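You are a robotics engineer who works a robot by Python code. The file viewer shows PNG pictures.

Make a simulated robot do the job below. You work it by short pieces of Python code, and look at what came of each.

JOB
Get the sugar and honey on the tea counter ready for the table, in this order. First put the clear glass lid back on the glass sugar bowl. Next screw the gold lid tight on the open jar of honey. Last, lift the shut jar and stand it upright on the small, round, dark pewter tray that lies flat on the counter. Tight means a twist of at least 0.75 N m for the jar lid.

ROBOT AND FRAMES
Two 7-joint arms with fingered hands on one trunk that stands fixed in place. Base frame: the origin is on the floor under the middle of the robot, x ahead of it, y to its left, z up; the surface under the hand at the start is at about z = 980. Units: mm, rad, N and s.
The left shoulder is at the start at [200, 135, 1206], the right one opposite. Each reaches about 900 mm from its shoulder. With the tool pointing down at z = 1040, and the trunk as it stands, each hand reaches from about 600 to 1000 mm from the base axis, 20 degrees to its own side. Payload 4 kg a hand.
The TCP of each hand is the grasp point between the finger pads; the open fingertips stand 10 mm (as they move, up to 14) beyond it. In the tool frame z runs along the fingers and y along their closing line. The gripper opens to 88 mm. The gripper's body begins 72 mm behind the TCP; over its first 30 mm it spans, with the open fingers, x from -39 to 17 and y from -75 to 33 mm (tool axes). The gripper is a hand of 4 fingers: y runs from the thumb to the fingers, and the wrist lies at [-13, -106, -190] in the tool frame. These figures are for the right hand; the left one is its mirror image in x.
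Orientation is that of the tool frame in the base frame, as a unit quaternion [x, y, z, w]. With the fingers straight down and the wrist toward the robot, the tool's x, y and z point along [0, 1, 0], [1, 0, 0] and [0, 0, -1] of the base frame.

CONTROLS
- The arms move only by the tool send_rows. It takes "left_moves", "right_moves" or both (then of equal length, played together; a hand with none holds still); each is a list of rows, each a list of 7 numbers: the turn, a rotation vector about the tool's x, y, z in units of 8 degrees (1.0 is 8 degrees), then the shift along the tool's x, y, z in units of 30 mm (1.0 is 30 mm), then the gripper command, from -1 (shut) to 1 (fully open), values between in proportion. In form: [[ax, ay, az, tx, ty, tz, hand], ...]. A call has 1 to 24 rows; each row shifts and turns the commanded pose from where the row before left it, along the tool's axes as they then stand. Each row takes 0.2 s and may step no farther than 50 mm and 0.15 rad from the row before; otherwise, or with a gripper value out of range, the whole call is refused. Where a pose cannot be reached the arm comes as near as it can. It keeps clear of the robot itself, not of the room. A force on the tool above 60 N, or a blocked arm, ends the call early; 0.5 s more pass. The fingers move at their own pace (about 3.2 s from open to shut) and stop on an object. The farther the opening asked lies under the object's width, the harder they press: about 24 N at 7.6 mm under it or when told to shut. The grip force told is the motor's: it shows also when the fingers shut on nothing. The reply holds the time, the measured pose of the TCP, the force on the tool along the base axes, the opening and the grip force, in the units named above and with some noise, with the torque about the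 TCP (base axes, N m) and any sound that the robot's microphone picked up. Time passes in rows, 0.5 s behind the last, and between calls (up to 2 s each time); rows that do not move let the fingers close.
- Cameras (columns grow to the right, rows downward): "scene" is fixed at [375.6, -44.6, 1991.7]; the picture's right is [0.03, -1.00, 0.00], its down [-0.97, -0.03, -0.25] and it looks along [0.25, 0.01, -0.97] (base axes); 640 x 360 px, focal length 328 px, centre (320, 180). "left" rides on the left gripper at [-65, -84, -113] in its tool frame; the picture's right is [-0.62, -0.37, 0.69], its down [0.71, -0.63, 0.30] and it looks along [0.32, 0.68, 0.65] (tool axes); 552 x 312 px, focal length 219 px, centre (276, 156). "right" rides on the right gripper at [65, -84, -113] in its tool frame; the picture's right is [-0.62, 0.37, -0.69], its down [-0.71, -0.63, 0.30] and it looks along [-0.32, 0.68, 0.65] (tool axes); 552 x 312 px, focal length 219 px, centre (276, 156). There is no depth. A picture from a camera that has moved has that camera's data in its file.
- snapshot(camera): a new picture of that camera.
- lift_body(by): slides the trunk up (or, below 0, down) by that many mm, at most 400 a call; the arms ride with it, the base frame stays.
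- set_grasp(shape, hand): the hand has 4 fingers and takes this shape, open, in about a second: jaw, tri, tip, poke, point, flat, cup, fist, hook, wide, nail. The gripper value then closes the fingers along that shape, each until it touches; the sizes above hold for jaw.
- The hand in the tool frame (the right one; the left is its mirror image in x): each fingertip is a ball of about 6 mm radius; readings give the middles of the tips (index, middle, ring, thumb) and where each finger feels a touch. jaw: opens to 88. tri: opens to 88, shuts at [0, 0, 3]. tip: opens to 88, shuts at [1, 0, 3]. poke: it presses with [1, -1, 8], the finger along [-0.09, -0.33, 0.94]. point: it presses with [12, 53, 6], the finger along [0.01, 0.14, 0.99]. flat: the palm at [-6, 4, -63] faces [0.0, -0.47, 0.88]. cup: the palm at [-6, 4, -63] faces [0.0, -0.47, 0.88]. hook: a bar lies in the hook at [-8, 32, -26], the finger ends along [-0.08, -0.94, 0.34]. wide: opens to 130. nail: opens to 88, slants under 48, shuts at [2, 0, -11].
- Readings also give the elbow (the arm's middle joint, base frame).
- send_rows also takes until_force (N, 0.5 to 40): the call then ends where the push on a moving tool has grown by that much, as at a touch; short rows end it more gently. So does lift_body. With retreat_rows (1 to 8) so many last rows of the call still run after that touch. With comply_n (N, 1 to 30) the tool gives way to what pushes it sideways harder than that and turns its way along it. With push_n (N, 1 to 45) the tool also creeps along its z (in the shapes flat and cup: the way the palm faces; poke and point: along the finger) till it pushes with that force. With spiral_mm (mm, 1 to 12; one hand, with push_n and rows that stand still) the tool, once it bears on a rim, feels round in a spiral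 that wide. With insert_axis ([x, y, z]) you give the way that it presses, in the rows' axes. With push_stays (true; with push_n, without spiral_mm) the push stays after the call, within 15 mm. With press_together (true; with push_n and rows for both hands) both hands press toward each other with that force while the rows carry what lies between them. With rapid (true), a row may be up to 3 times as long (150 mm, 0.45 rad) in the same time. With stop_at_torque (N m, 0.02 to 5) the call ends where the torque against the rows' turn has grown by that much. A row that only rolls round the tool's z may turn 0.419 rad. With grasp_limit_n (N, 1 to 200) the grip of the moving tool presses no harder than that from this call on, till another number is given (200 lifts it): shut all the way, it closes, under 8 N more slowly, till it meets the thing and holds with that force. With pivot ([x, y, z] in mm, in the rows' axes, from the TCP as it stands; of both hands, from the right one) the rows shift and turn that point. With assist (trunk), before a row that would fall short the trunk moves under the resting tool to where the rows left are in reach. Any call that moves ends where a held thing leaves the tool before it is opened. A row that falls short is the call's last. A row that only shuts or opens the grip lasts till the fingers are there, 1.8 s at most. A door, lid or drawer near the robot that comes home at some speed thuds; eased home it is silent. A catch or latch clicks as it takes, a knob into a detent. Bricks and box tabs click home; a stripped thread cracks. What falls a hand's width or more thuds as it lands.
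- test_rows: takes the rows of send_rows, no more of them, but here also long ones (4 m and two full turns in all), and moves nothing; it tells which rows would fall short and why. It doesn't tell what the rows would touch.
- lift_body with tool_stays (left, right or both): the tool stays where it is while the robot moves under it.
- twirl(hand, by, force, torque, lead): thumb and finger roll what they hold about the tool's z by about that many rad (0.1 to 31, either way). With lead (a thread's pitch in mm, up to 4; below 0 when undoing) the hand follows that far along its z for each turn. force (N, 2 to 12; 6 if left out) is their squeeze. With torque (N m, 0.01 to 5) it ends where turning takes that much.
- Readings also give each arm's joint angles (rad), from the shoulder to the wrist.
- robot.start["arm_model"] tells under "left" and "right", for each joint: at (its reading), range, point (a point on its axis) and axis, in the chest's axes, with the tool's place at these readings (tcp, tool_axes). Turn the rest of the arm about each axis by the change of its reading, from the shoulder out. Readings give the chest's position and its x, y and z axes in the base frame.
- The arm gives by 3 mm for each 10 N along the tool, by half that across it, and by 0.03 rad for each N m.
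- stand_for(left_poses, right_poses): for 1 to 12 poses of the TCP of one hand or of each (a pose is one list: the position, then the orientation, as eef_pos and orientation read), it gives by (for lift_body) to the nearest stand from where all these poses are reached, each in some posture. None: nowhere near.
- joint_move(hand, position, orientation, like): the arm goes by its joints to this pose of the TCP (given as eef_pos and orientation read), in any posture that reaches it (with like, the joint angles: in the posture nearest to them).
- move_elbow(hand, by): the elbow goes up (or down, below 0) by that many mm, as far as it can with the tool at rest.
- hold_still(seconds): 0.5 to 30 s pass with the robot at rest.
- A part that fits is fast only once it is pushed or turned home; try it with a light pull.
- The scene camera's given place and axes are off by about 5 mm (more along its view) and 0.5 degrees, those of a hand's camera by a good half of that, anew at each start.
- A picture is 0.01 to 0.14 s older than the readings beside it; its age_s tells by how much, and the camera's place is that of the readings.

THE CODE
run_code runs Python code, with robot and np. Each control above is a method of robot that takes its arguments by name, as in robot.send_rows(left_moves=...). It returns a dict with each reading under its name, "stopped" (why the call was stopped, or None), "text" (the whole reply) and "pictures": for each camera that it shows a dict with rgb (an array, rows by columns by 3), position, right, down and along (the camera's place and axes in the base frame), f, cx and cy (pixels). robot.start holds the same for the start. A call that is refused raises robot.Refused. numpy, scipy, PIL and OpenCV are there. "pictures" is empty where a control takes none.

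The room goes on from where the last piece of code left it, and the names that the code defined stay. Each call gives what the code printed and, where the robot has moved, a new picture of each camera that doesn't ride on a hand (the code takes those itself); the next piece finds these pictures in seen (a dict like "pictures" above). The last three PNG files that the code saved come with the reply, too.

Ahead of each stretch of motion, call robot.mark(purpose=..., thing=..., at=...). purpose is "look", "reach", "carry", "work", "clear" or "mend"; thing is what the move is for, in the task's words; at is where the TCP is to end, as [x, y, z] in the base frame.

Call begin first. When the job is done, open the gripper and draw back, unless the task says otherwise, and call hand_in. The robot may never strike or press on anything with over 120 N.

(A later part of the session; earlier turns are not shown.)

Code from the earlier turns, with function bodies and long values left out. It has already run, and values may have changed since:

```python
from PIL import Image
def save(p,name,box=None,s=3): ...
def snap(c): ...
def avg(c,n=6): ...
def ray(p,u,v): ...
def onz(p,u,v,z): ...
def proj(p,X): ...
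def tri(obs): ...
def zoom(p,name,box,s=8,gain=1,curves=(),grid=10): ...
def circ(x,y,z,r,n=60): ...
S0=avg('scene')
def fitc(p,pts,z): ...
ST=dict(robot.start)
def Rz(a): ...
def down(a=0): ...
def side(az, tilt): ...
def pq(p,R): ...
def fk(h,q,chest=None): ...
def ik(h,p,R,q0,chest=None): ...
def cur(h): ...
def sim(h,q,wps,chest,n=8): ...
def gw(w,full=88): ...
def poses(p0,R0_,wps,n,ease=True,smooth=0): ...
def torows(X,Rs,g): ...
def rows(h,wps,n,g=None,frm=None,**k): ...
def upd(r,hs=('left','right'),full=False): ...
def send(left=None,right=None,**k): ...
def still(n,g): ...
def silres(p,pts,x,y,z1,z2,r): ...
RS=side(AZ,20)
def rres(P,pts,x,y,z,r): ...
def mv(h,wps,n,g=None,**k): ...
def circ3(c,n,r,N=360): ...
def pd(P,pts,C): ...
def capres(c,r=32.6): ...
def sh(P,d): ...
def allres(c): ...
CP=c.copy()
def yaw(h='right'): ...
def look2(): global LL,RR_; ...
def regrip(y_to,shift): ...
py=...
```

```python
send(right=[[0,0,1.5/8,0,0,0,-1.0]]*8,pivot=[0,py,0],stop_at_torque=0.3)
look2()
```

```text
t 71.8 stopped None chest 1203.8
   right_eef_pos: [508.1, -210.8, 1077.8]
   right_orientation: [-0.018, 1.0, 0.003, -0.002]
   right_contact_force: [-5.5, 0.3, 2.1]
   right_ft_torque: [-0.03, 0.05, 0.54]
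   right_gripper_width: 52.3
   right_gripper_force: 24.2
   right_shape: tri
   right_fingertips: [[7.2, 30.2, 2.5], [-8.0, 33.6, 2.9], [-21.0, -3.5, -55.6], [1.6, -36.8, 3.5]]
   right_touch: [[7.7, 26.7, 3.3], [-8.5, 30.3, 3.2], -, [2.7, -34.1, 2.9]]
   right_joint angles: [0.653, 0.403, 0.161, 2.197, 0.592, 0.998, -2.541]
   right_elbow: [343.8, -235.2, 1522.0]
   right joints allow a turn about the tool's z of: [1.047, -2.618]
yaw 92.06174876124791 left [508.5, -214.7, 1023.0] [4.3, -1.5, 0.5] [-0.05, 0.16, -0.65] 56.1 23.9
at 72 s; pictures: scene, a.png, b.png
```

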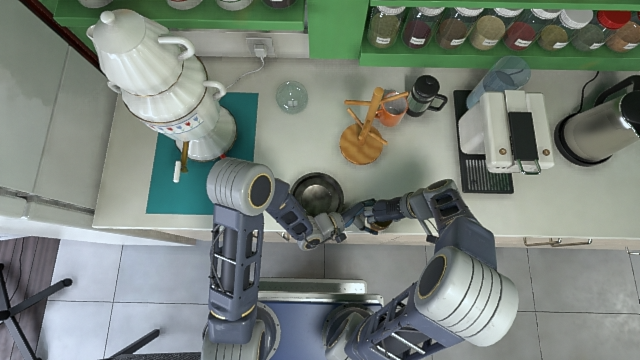

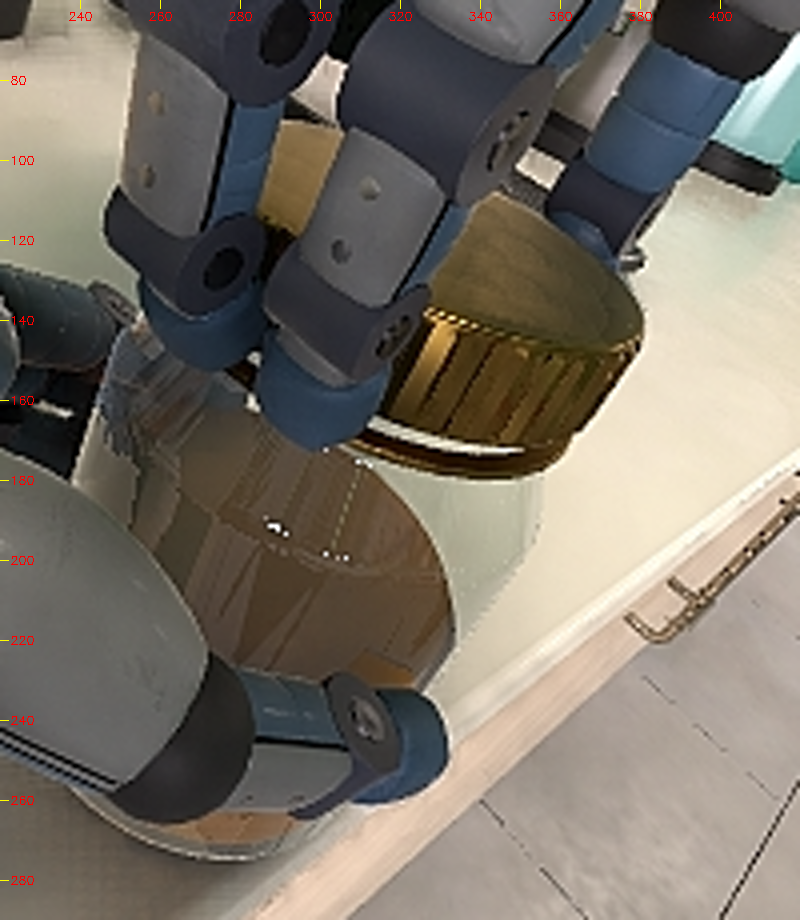

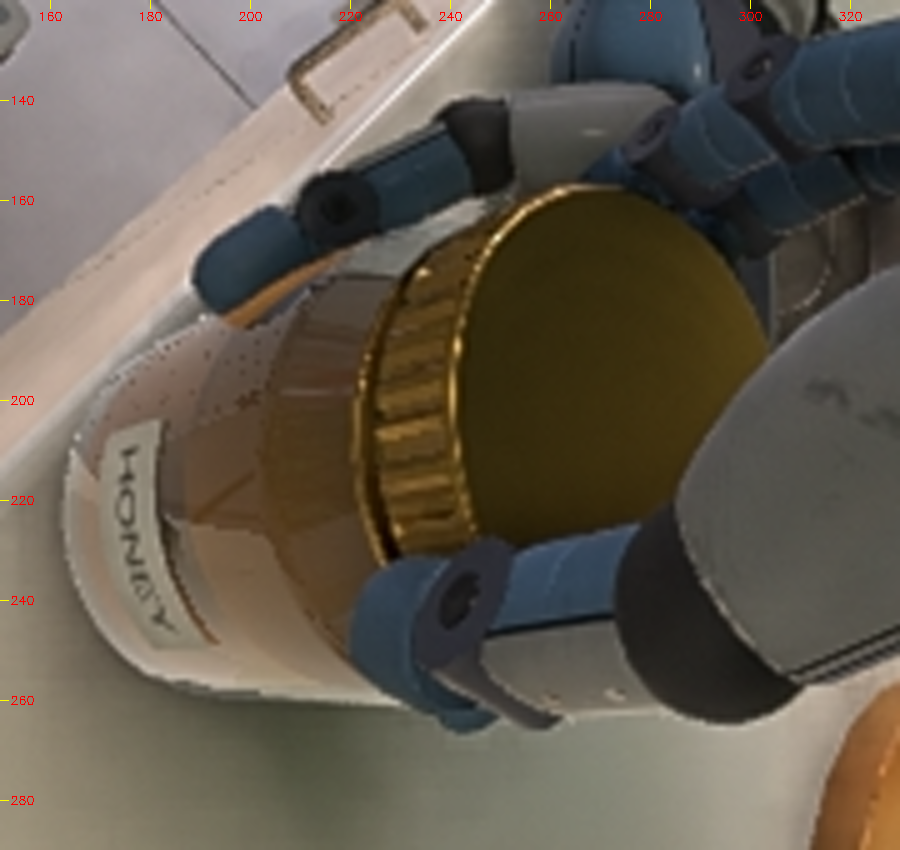

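```python
robot.mark(purpose='mend',thing='gold lid',at=[508,-213,1079])
send(right=still(1,gw(80)))
look2()
zoom(LL,'a.png',(220,60,420,290),5,1,[circ(*CP[7:11])],grid=20)
```

```text
t 73.9 stopped None chest 1203.7
   right_eef_pos: [507.6, -212.8, 1078.3]
   right_orientation: [-0.024, 1.0, 0.005, -0.005]
   right_contact_force: [0.5, 0.2, 0.4]
   right_mean force: [-1.24, 0.2, -0.14]
   right_ft_torque: [0.05, -0.03, 0.02]
   right_gripper_width: 79.7
   right_gripper_force: 0.0
   right_shape: tri
   right_fingertips: [[7.9, 46.5, 3.8], [-8.1, 45.7, 3.2], [-20.9, -6.6, -47.4], [0.0, -47.6, 2.1]]
   right_joint angles: [0.651, 0.405, 0.159, 2.192, 0.581, 1.007, -2.539]
   right_elbow: [341.9, -236.0, 1520.2]
   right joints allow a turn about the tool's z of: [1.047, -2.618]
yaw 92.74680971091664 left [507.8, -214.9, 1022.0] [0.8, 0.0, -0.6] [-0.02, -0.04, -0.05] 57.5 24.4
at 74 s; pictures: scene, b.png, a.png
```

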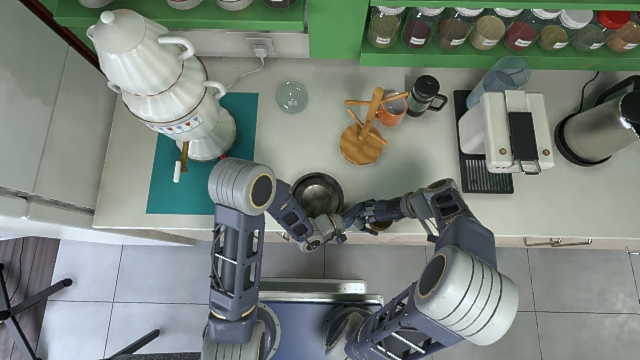

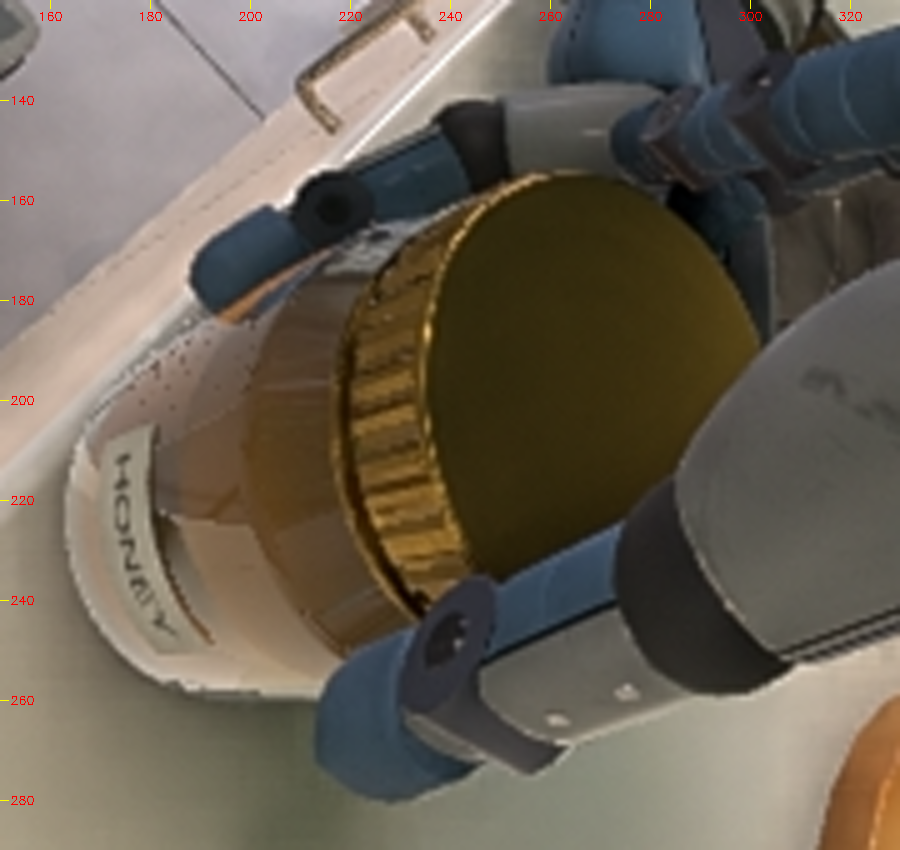

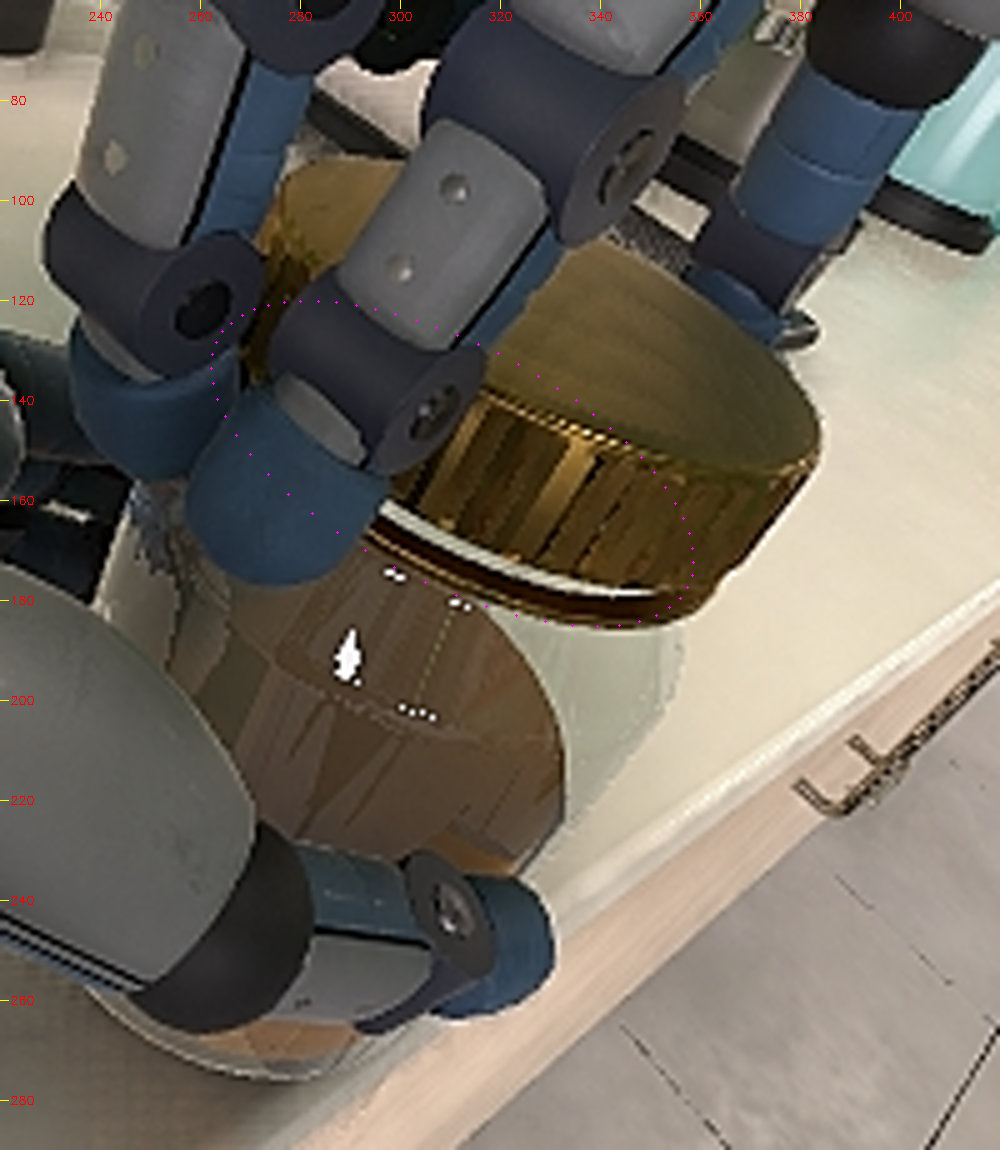

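```python
robot.mark(purpose='work',thing='gold lid',at=[509.5,-213,1080])
p,R=cur('right')
rr=rows('right',[(p+[2.2,-0.3,1.8],down(96))],1,ease=False)+still(2,-1)
send(right=rr)
ft=np.array(ST['right_fingertips']);py=float((ft[:2,1].mean()+ft[3,1])/2+0.3);print('pivot',py)
send(right=[[0,0,2.0/8,0,0,0,-1.0]]*7,pivot=[1.2,py,0],stop_at_torque=0.85)
look2()
```

```text
t 76.2 stopped None chest 1203.7
   right_eef_pos: [510.5, -212.9, 1078.4]
   right_orientation: [-0.033, 0.999, -0.004, 0.004]
   right_contact_force: [-0.3, 0.7, -0.3]
   right_mean force: [-0.36, -0.1, 0.17]
   right_ft_torque: [0.03, 0.01, 0.04]
   right_gripper_width: 57.8
   right_gripper_force: 24.3
   right_shape: tri
   right_fingertips: [[7.5, 33.3, 4.7], [-7.6, 34.2, 3.6], [-21.4, -6.6, -51.9], [0.4, -36.2, 2.4]]
   right_touch: [[7.1, 29.7, 4.3], [-7.2, 30.1, 2.5], -, [-0.4, -33.2, 1.8]]
   right_joint angles: [0.644, 0.401, 0.164, 2.189, 0.574, 0.995, -2.548]
   right_elbow: [341.9, -235.9, 1523.0]
   right joints allow a turn about the tool's z of: [1.047, -2.618]
pivot -0.9250000000000014
t 78.3 stopped None chest 1203.8
   right_eef_pos: [511.3, -212.1, 1078.4]
   right_orientation: [0.08, 0.997, -0.001, 0.007]
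   right_contact_force: [-0.5, 0.4, 0.1]
   right_ft_torque: [0.05, 0.02, 0.61]
   right_gripper_width: 56.0
   right_gripper_force: 23.5
   right_shape: tri
   right_fingertips: [[9.0, 34.1, 2.9], [-7.6, 34.2, 3.6], [-21.6, -3.5, -54.8], [-2.6, -36.3, 3.9]]
   right_touch: [[8.2, 30.6, 2.5], [-6.6, 29.8, 3.0], -, [-2.1, -32.8, 2.4]]
   right_joint angles: [0.681, 0.367, 0.155, 2.257, 0.719, 0.909, -2.506]
   right_elbow: [331.4, -231.2, 1528.1]
   right joints allow a turn about the tool's z of: [0.873, -2.793]
yaw 80.82439551282285 left [507.5, -214.7, 1022.3] [1.3, -0.4, -0.2] [-0.05, 0.05, -0.64] 57.1 24.0
at 78 s; pictures: scene, a.png, b.png
```

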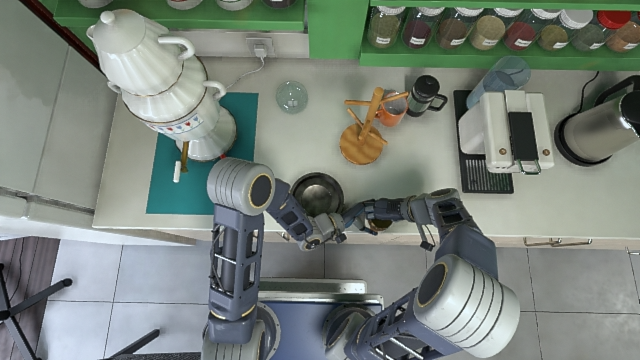

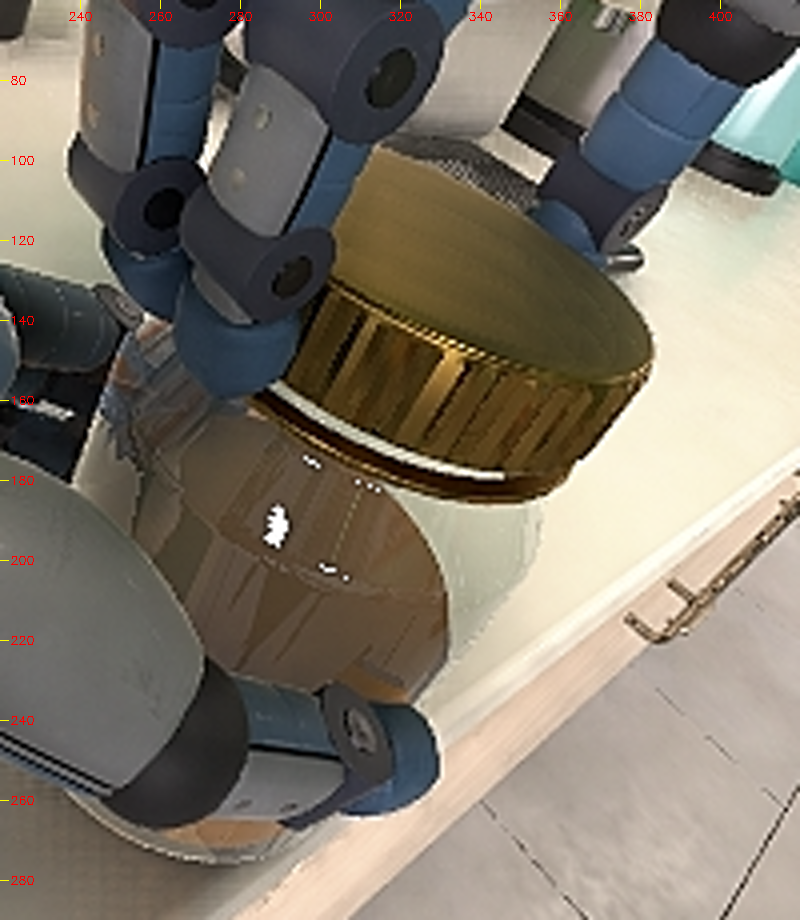

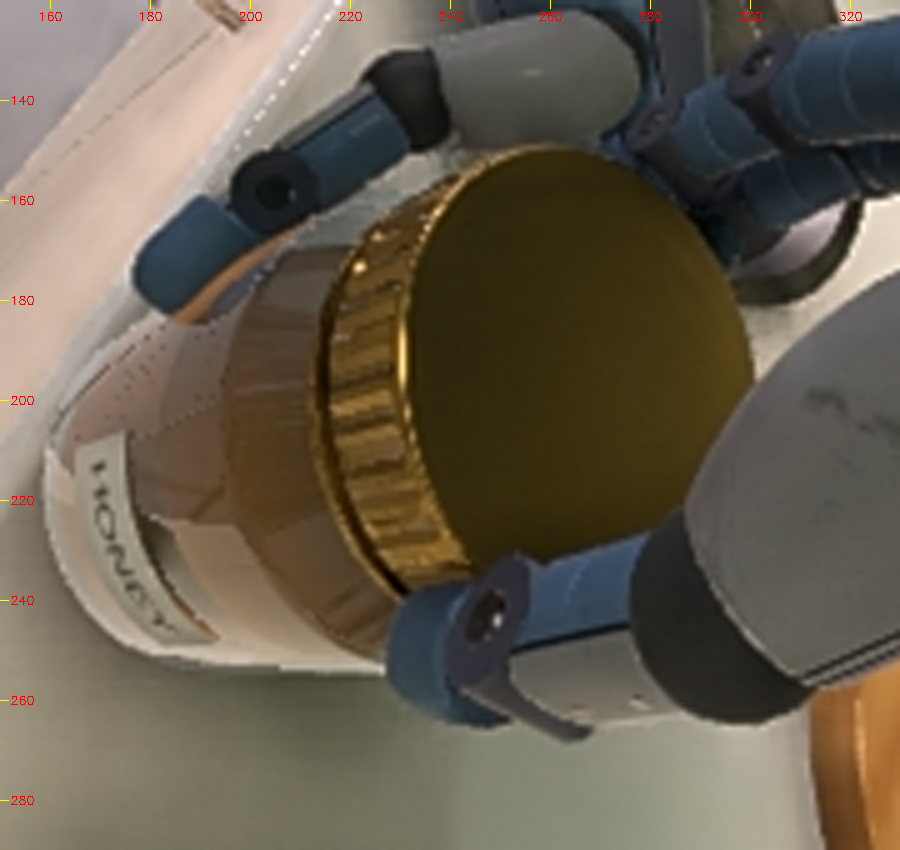

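```python
last=0.61
for i in range(4):
    r=robot.send_rows(right_moves=[[0,0,2.0/8,0,0,0,-1.0]]*2,pivot=[1.2,py,0]);ST.update(r)
    tq=r['right_ft_torque'][2]
    print(r['t'],round(yaw(),1),r['right_ft_torque'],r['left_ft_torque'],r['right_contact_force'],r['right_fingertips'],r['stopped'])
    if tq>0.9 or tq<last+0.04: break
    last=tq
print(r['text']);look2()
```

```text
79.1 77.5 [0.06, 0.03, 0.76] [-0.04, 0.01, -0.71] [-0.2, -0.3, 0.3] [[8.4, 32.6, 4.9], [-7.5, 32.6, 3.3], [-21.6, -3.5, -54.8], [-2.6, -36.3, 3.9]] None
79.8 73.7 [0.07, -0.02, 0.96] [-0.06, -0.09, -0.92] [2.5, -0.1, 0.4] [[7.6, 33.1, 3.2], [-7.3, 32.4, 2.5], [-21.6, -3.5, -54.8], [-2.9, -34.6, 3.2]] None
t: 79.8
left_eef_pos: [506.6, -214.4, 1023.7]
left_orientation: [0.662, 0.482, -0.464, 0.337]
left_contact_force: [-0.2, -0.7, 0.9]
left_ft_torque: [-0.06, -0.09, -0.92]
left_gripper_width: 57.4
left_gripper_force: 23.9
left_shape: jaw
left_fingertips: [[-5.7, 40.1, 4.3], [8.6, 40.1, 4.1], [23.0, 40.6, -0.6], [0.7, -35.7, 2.0]]
left_touch: [[-6.3, 36.9, -11.5], [9.2, 36.3, 3.9], [22.8, 37.0, -0.8], [1.1, -32.8, 3.2]]
left_joint angles: [-0.028, 1.002, 0.497, 2.381, 2.447, 1.119, -2.231]
left_elbow: [522.1, 106.2, 1371.0]
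right_eef_pos: [512.6, -214.4, 1079.5]
right_orientation: [0.142, 0.99, -0.002, 0.003]
right_contact_force: [2.5, -0.1, 0.4]
right_ft_torque: [0.07, -0.02, 0.96]
right_gripper_width: 53.4
right_gripper_force: 23.6
right_shape: tri
right_fingertips: [[7.6, 33.1, 3.2], [-7.3, 32.4, 2.5], [-21.6, -3.5, -54.8], [-2.9, -34.6, 3.2]]
right_touch: [[6.7, 31.5, 3.0], [-7.2, 29.7, 3.4], -, [-2.1, -32.7, 0.8]]
right_joint angles: [0.691, 0.346, 0.15, 2.293, 0.792, 0.86, -2.471]
right_elbow: [323.5, -232.6, 1528.9]
right joints allow a turn about the tool's z of: [0.698, -2.967]
trunk travel left (down, up): [-660.0, 110.0]
chest position: [202.4, -0.0, 1203.8]
chest axes: [[1.0, 0.0, -0.0015], [0.0, 1.0, 0.0003], [0.0015, -0.0003, 1.0]]
yaw 73.67440192197472 left [506.6, -214.4, 1023.7] [-0.2, -0.7, 0.9] [-0.06, -0.09, -0.92] 57.4 23.9
at 80 s; pictures: scene, a.png, b.png
```

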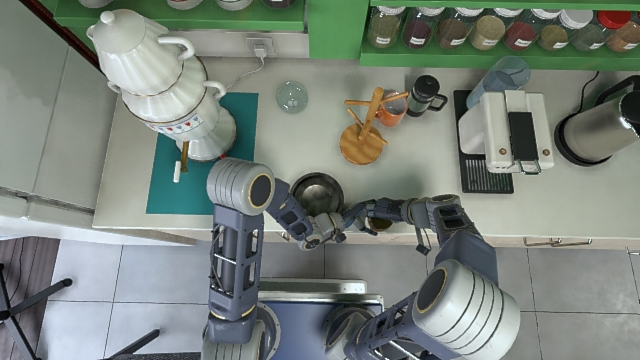

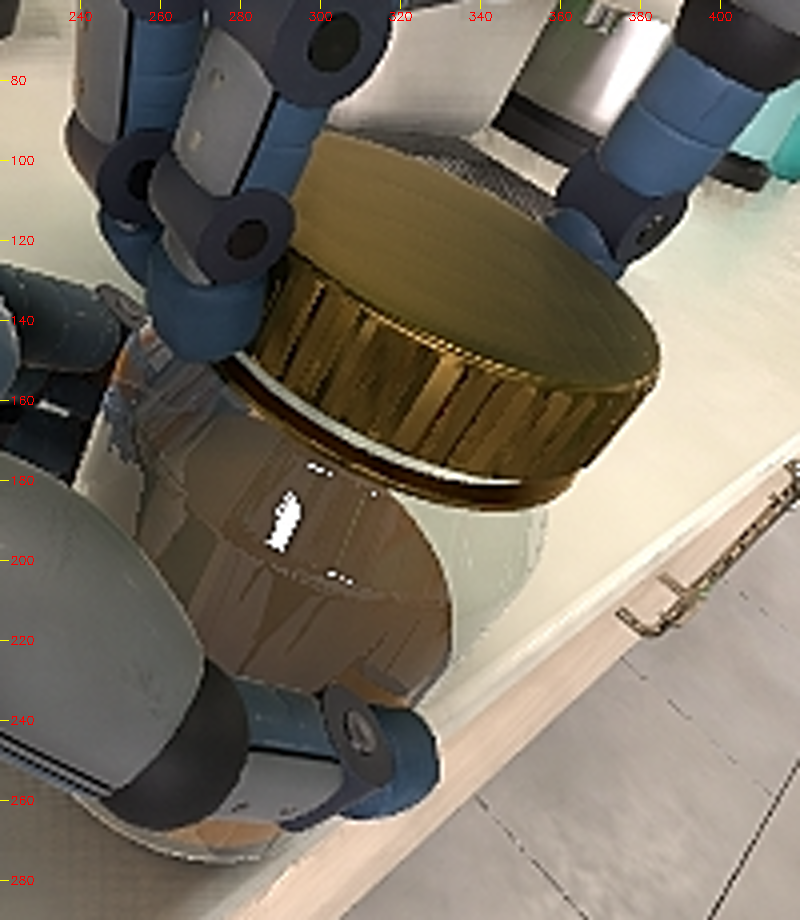

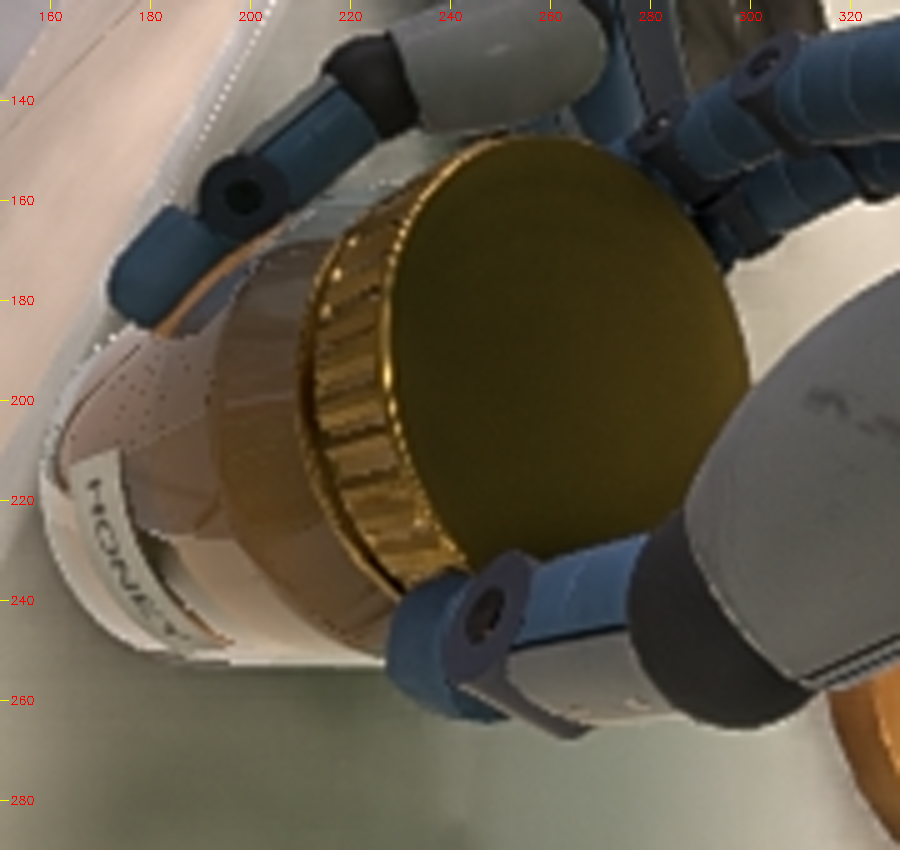

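```python
robot.mark(purpose='clear',thing='gold lid',at=[545,-275,1200])
p,R=cur('right')
rr=still(1,1.0)+rows('right',[(p+[0,0,50],down(72)),([545,-275,1200],down(55))],7,1.0,smooth=1)
send(right=rr)
print(ST['left_contact_force'],ST['left_ft_torque'],ST['left_touch'],ST['left_eef_pos'])
if ST['stopped'] is None:
    robot.mark(purpose='carry',thing='shut jar of honey',at=[572.3,-30.2,1027])
    p,R=cur('left')
    lr=rows('left',[(p+[2,5,48],RS),([566,-46,1072],RS),([572.3,-30.2,1050],RS)],15,-1,smooth=1)
    t=robot.test_rows(left_moves=lr)['text'];print(t)
    if t.startswith('every'): send(left=lr)
LL=avg('left',3);RR_=avg('right',3)
zoom(LL,'a.png',(0,0,552,312),2.6,1,[circ(574,-28.7,1000,85),circ(574,-28.7,983,47)],grid=50)
zoom(RR_,'b.png',(0,0,552,312),2.6,1,[circ(574,-28.7,1000,85),circ(574,-28.7,983,47)],grid=50)
```

```text
t 83.0 stopped None chest 1203.8
   right_eef_pos: [541.2, -276.5, 1202.4]
   right_orientation: [0.315, 0.949, 0.0, 0.0]
   right_contact_force: [0.5, 0.8, -0.1]
   right_ft_torque: [0.0, 0.0, 0.01]
   right_gripper_width: 84.3
   right_gripper_force: 0.0
   right_shape: tri
   right_fingertips: [[7.4, 49.7, 2.3], [-7.4, 49.9, 2.9], [-20.0, -5.7, -45.7], [-0.4, -49.2, 1.2]]
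   right_joint angles: [0.735, 0.152, 0.054, 2.063, 0.737, 1.086, -2.021]
   right_elbow: [268.6, -194.2, 1555.6]
   right joints allow a turn about the tool's z of: [1.047, -2.618]
[-1.6, 0.1, -0.2] [0.0, -0.01, 0.0] [[-5.1, 35.4, 2.9], [8.8, 36.0, 2.6], [23.3, 36.0, 0.6], [0.4, -33.5, 2.1]] [507.4, -214.3, 1023.4]
every row is in reach
left fingertips at the last pose, as now bent (base frame): [[611.0, -45.0, 1052.0], [612.0, -40.0, 1039.0], [614.0, -34.0, 1027.0], [538.0, -22.0, 1047.0]]
t 87.0 stopped None chest 1203.4
   left_eef_pos: [574.8, -30.3, 1049.7]
   left_orientation: [0.649, 0.498, -0.455, 0.351]
   left_contact_force: [-0.9, 0.5, -4.5]
   left_ft_torque: [0.01, 0.04, -0.01]
   left_gripper_width: 56.3
   left_gripper_force: 23.5
   left_shape: jaw
   left_fingertips: [[-4.7, 40.0, 3.1], [10.1, 39.8, 2.4], [22.9, 41.2, -0.1], [0.7, -35.7, 2.0]]
   left_touch: [[-3.4, 37.1, 2.8], [9.9, 37.3, 2.8], [23.3, 37.1, 0.4], [0.8, -31.9, 1.7]]
   left_joint angles: [0.435, 0.862, 0.342, 2.34, 1.82, 1.054, -1.883]
   left_elbow: [469.4, 247.4, 1412.3]
   left joints allow a turn about the tool's z of: [3.665, -0.873]
at 87 s; pictures: scene, a.png, b.png
```

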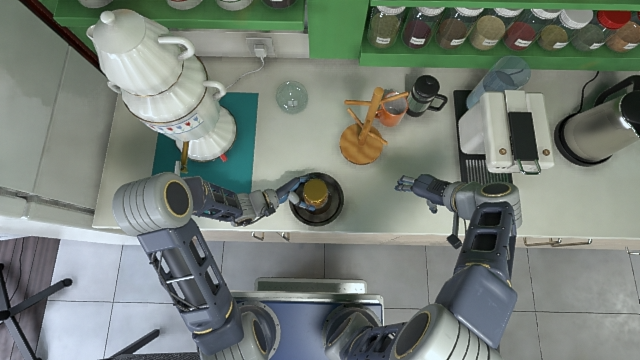

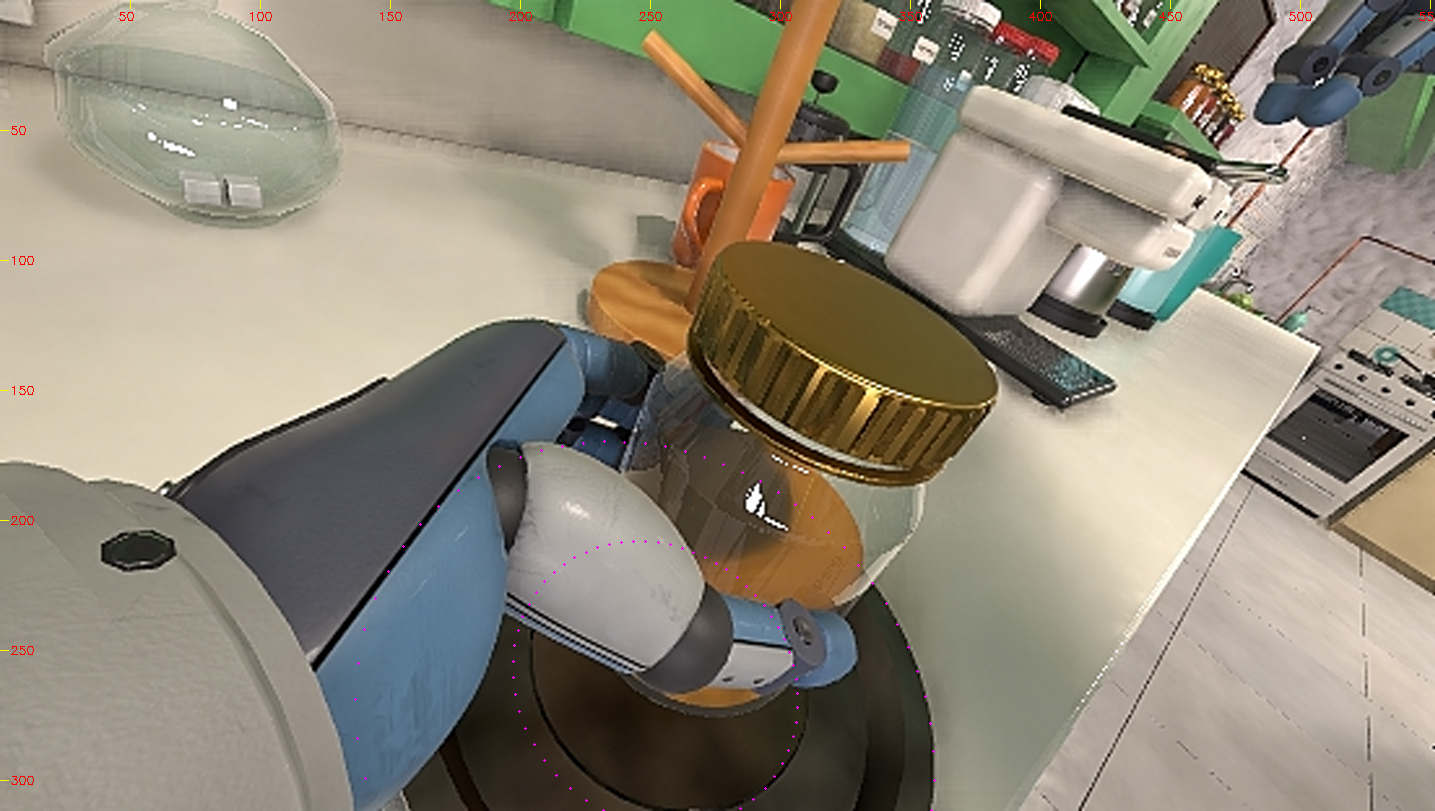

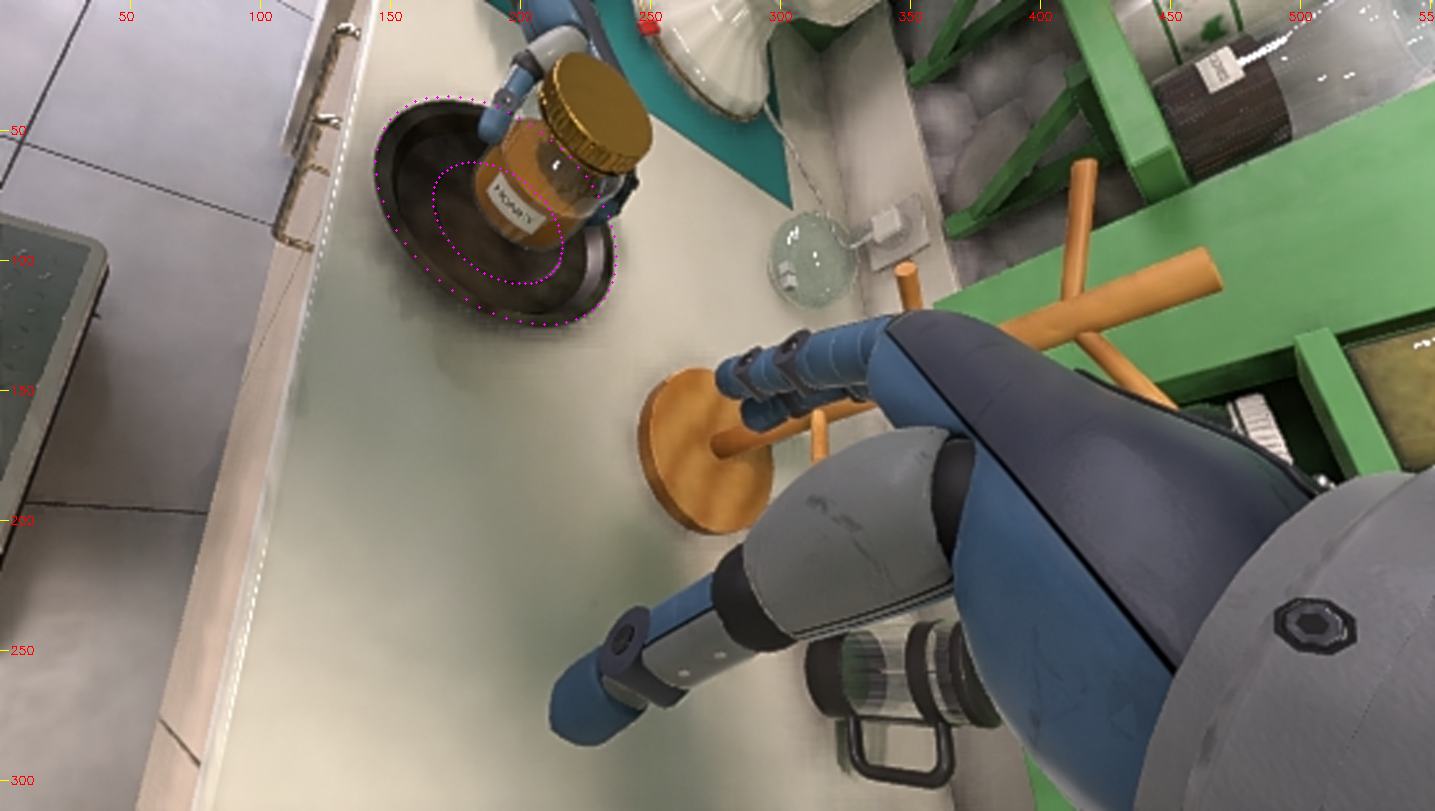

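```python
zoom(LL,'c.png',(5,0,145,100),9,3,[circ(898,56,1040,50)])
p,R=cur('left')
send(left=rows('left',[(p+[-2,0,-10],R),(p+[-2,0,-29],R)],9,-1,ease=False),until_force=6)
LL=avg('left',3);RR_=avg('right',3)
zoom(LL,'a.png',(150,60,420,312),4,1,[circ(574,-28.7,1000,85)],grid=50)
zoom(RR_,'b.png',(130,0,270,140),7,1,grid=50)
```

```text
t 89.4 stopped stopped in row 9 (left hand): the force on the tool changed by as much as was asked; the commanded pose now lies on the row's line, as far along as the tool got chest 1203.4
   left_eef_pos: [571.7, -29.9, 1025.6]
   left_orientation: [0.649, 0.498, -0.455, 0.352]
   left_contact_force: [0.1, 0.2, -2.0]
   left_ft_torque: [-0.03, -0.04, 0.0]
   left_gripper_width: 60.1
   left_gripper_force: 23.9
   left_shape: jaw
   left_fingertips: [[-5.1, 40.1, 3.7], [8.7, 39.5, 3.1], [23.4, 39.8, 0.2], [-0.2, -35.5, 3.6]]
   left_touch: [[-5.0, 36.4, 4.7], [9.1, 34.8, 3.3], [22.7, 35.9, 0.2], [0.2, -33.4, 1.7]]
   left_joint angles: [0.426, 0.937, 0.323, 2.323, 1.831, 1.066, -1.948]
   left_elbow: [485.9, 252.4, 1389.7]
   left joints allow a turn about the tool's z of: [3.491, -0.873]
   stopped in row 9 (left hand): the force on the tool changed by as much as was asked; the commanded pose now lies on the row's line, as far along as the tool got
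at 89 s; pictures: scene, c.png, a.png, b.png
```

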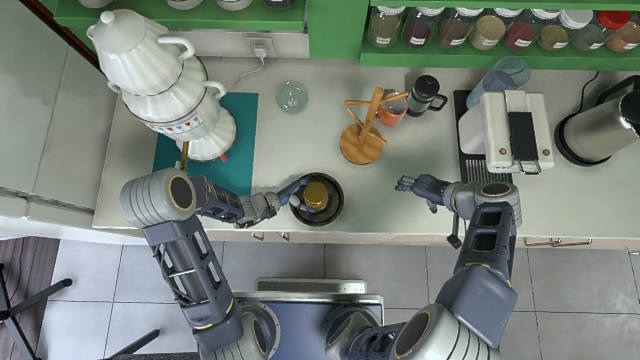

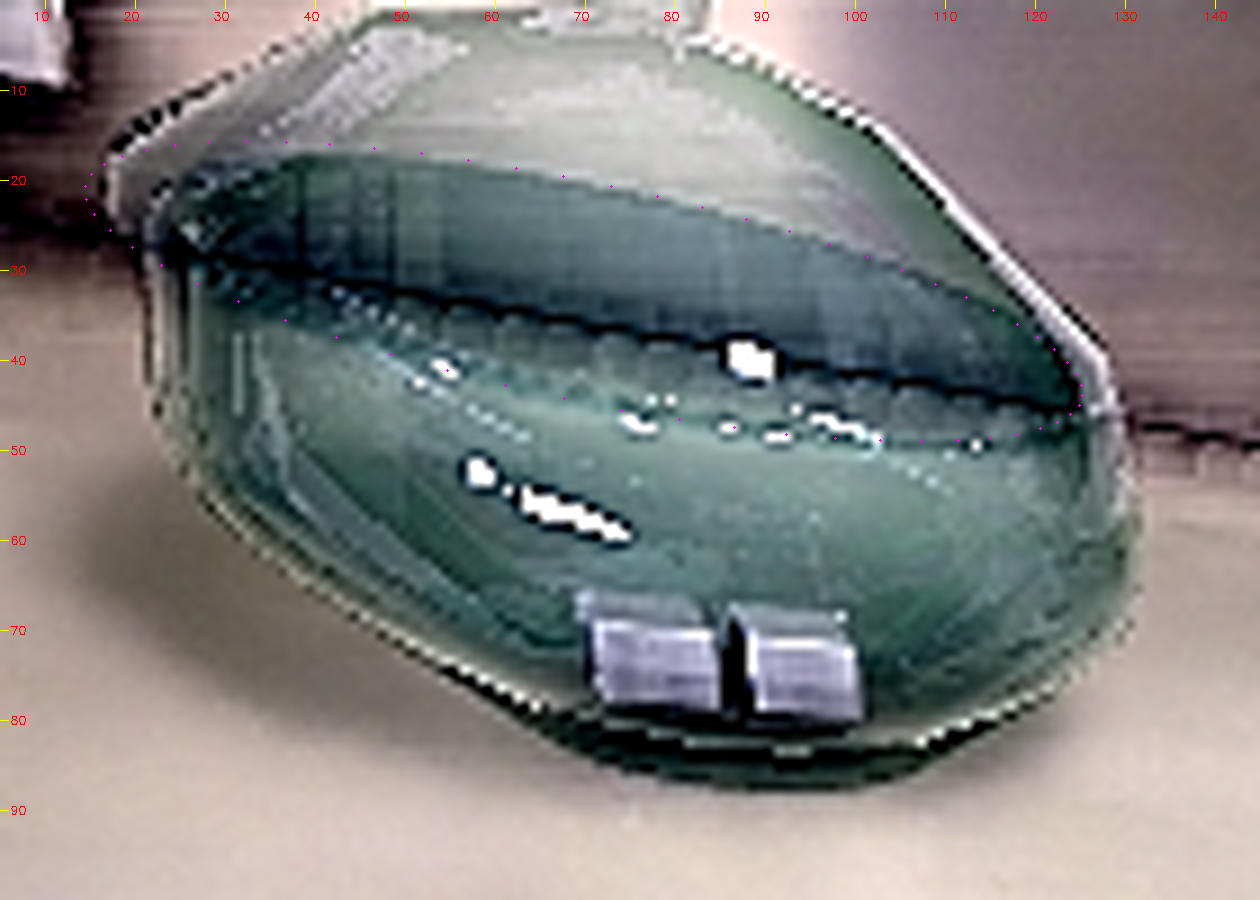

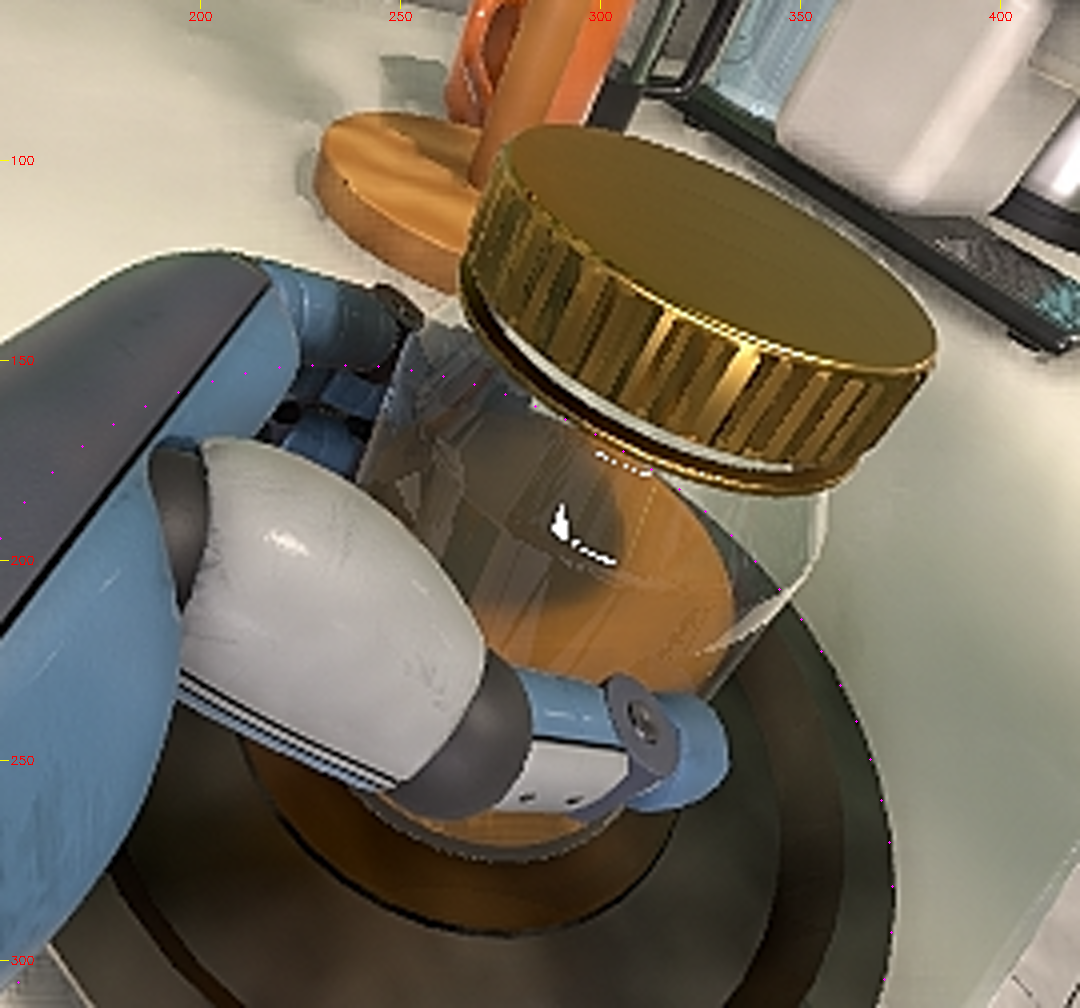

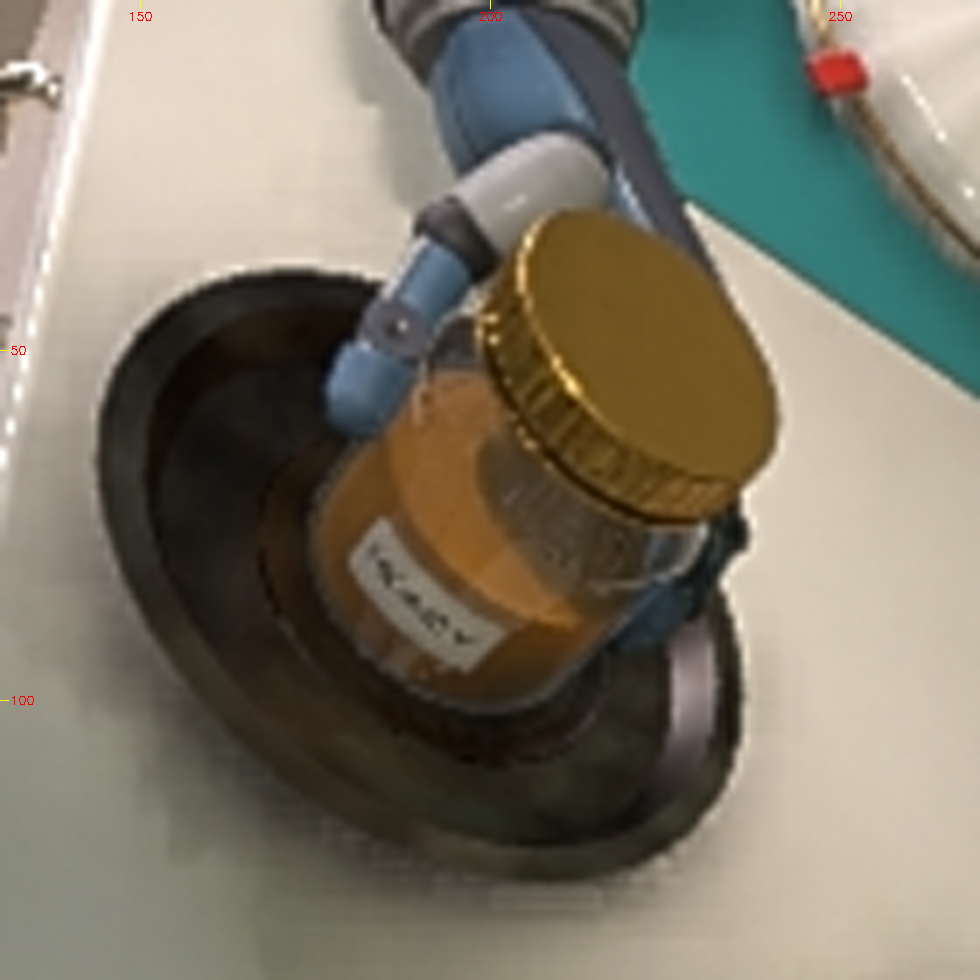

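```python
robot.mark(purpose='clear',thing='shut jar of honey',at=[580,68,1120])
p,R=cur('left')
lr=still(1,1.0)+rows('left',[(p-R[:,2]*85,R),([580,68,1120],R)],9,1.0,smooth=1)
send(left=lr)
RR_=avg('right',3);S2=avg('scene',3)
zoom(RR_,'b.png',(130,0,400,220),4.5,1,grid=50)
a=np.concatenate([S0['rgb'][40:250,80:600],S2['rgb'][40:250,80:600]],0).astype('uint8')
Image.fromarray(a).resize((1300,1050),Image.BICUBIC).save('a.png')
```

```text
t 93.1 stopped None chest 1203.5
   left_eef_pos: [579.2, 67.5, 1120.5]
   left_orientation: [0.648, 0.499, -0.455, 0.351]
   left_contact_force: [-0.5, -0.2, -0.6]
   left_ft_torque: [-0.02, 0.03, 0.01]
   left_gripper_width: 79.5
   left_gripper_force: 0.0
   left_shape: jaw
   left_fingertips: [[-4.5, 49.4, 2.1], [9.0, 49.4, 2.5], [22.0, 50.4, -0.1], [-0.4, -49.9, 0.7]]
   left_joint angles: [0.602, 0.635, 0.234, 2.286, 1.475, 1.169, -1.532]
   left_elbow: [406.2, 268.2, 1471.5]
   left joints allow a turn about the tool's z of: [3.665, -4.014]
at 94 s; pictures: scene, b.png, a.png
```

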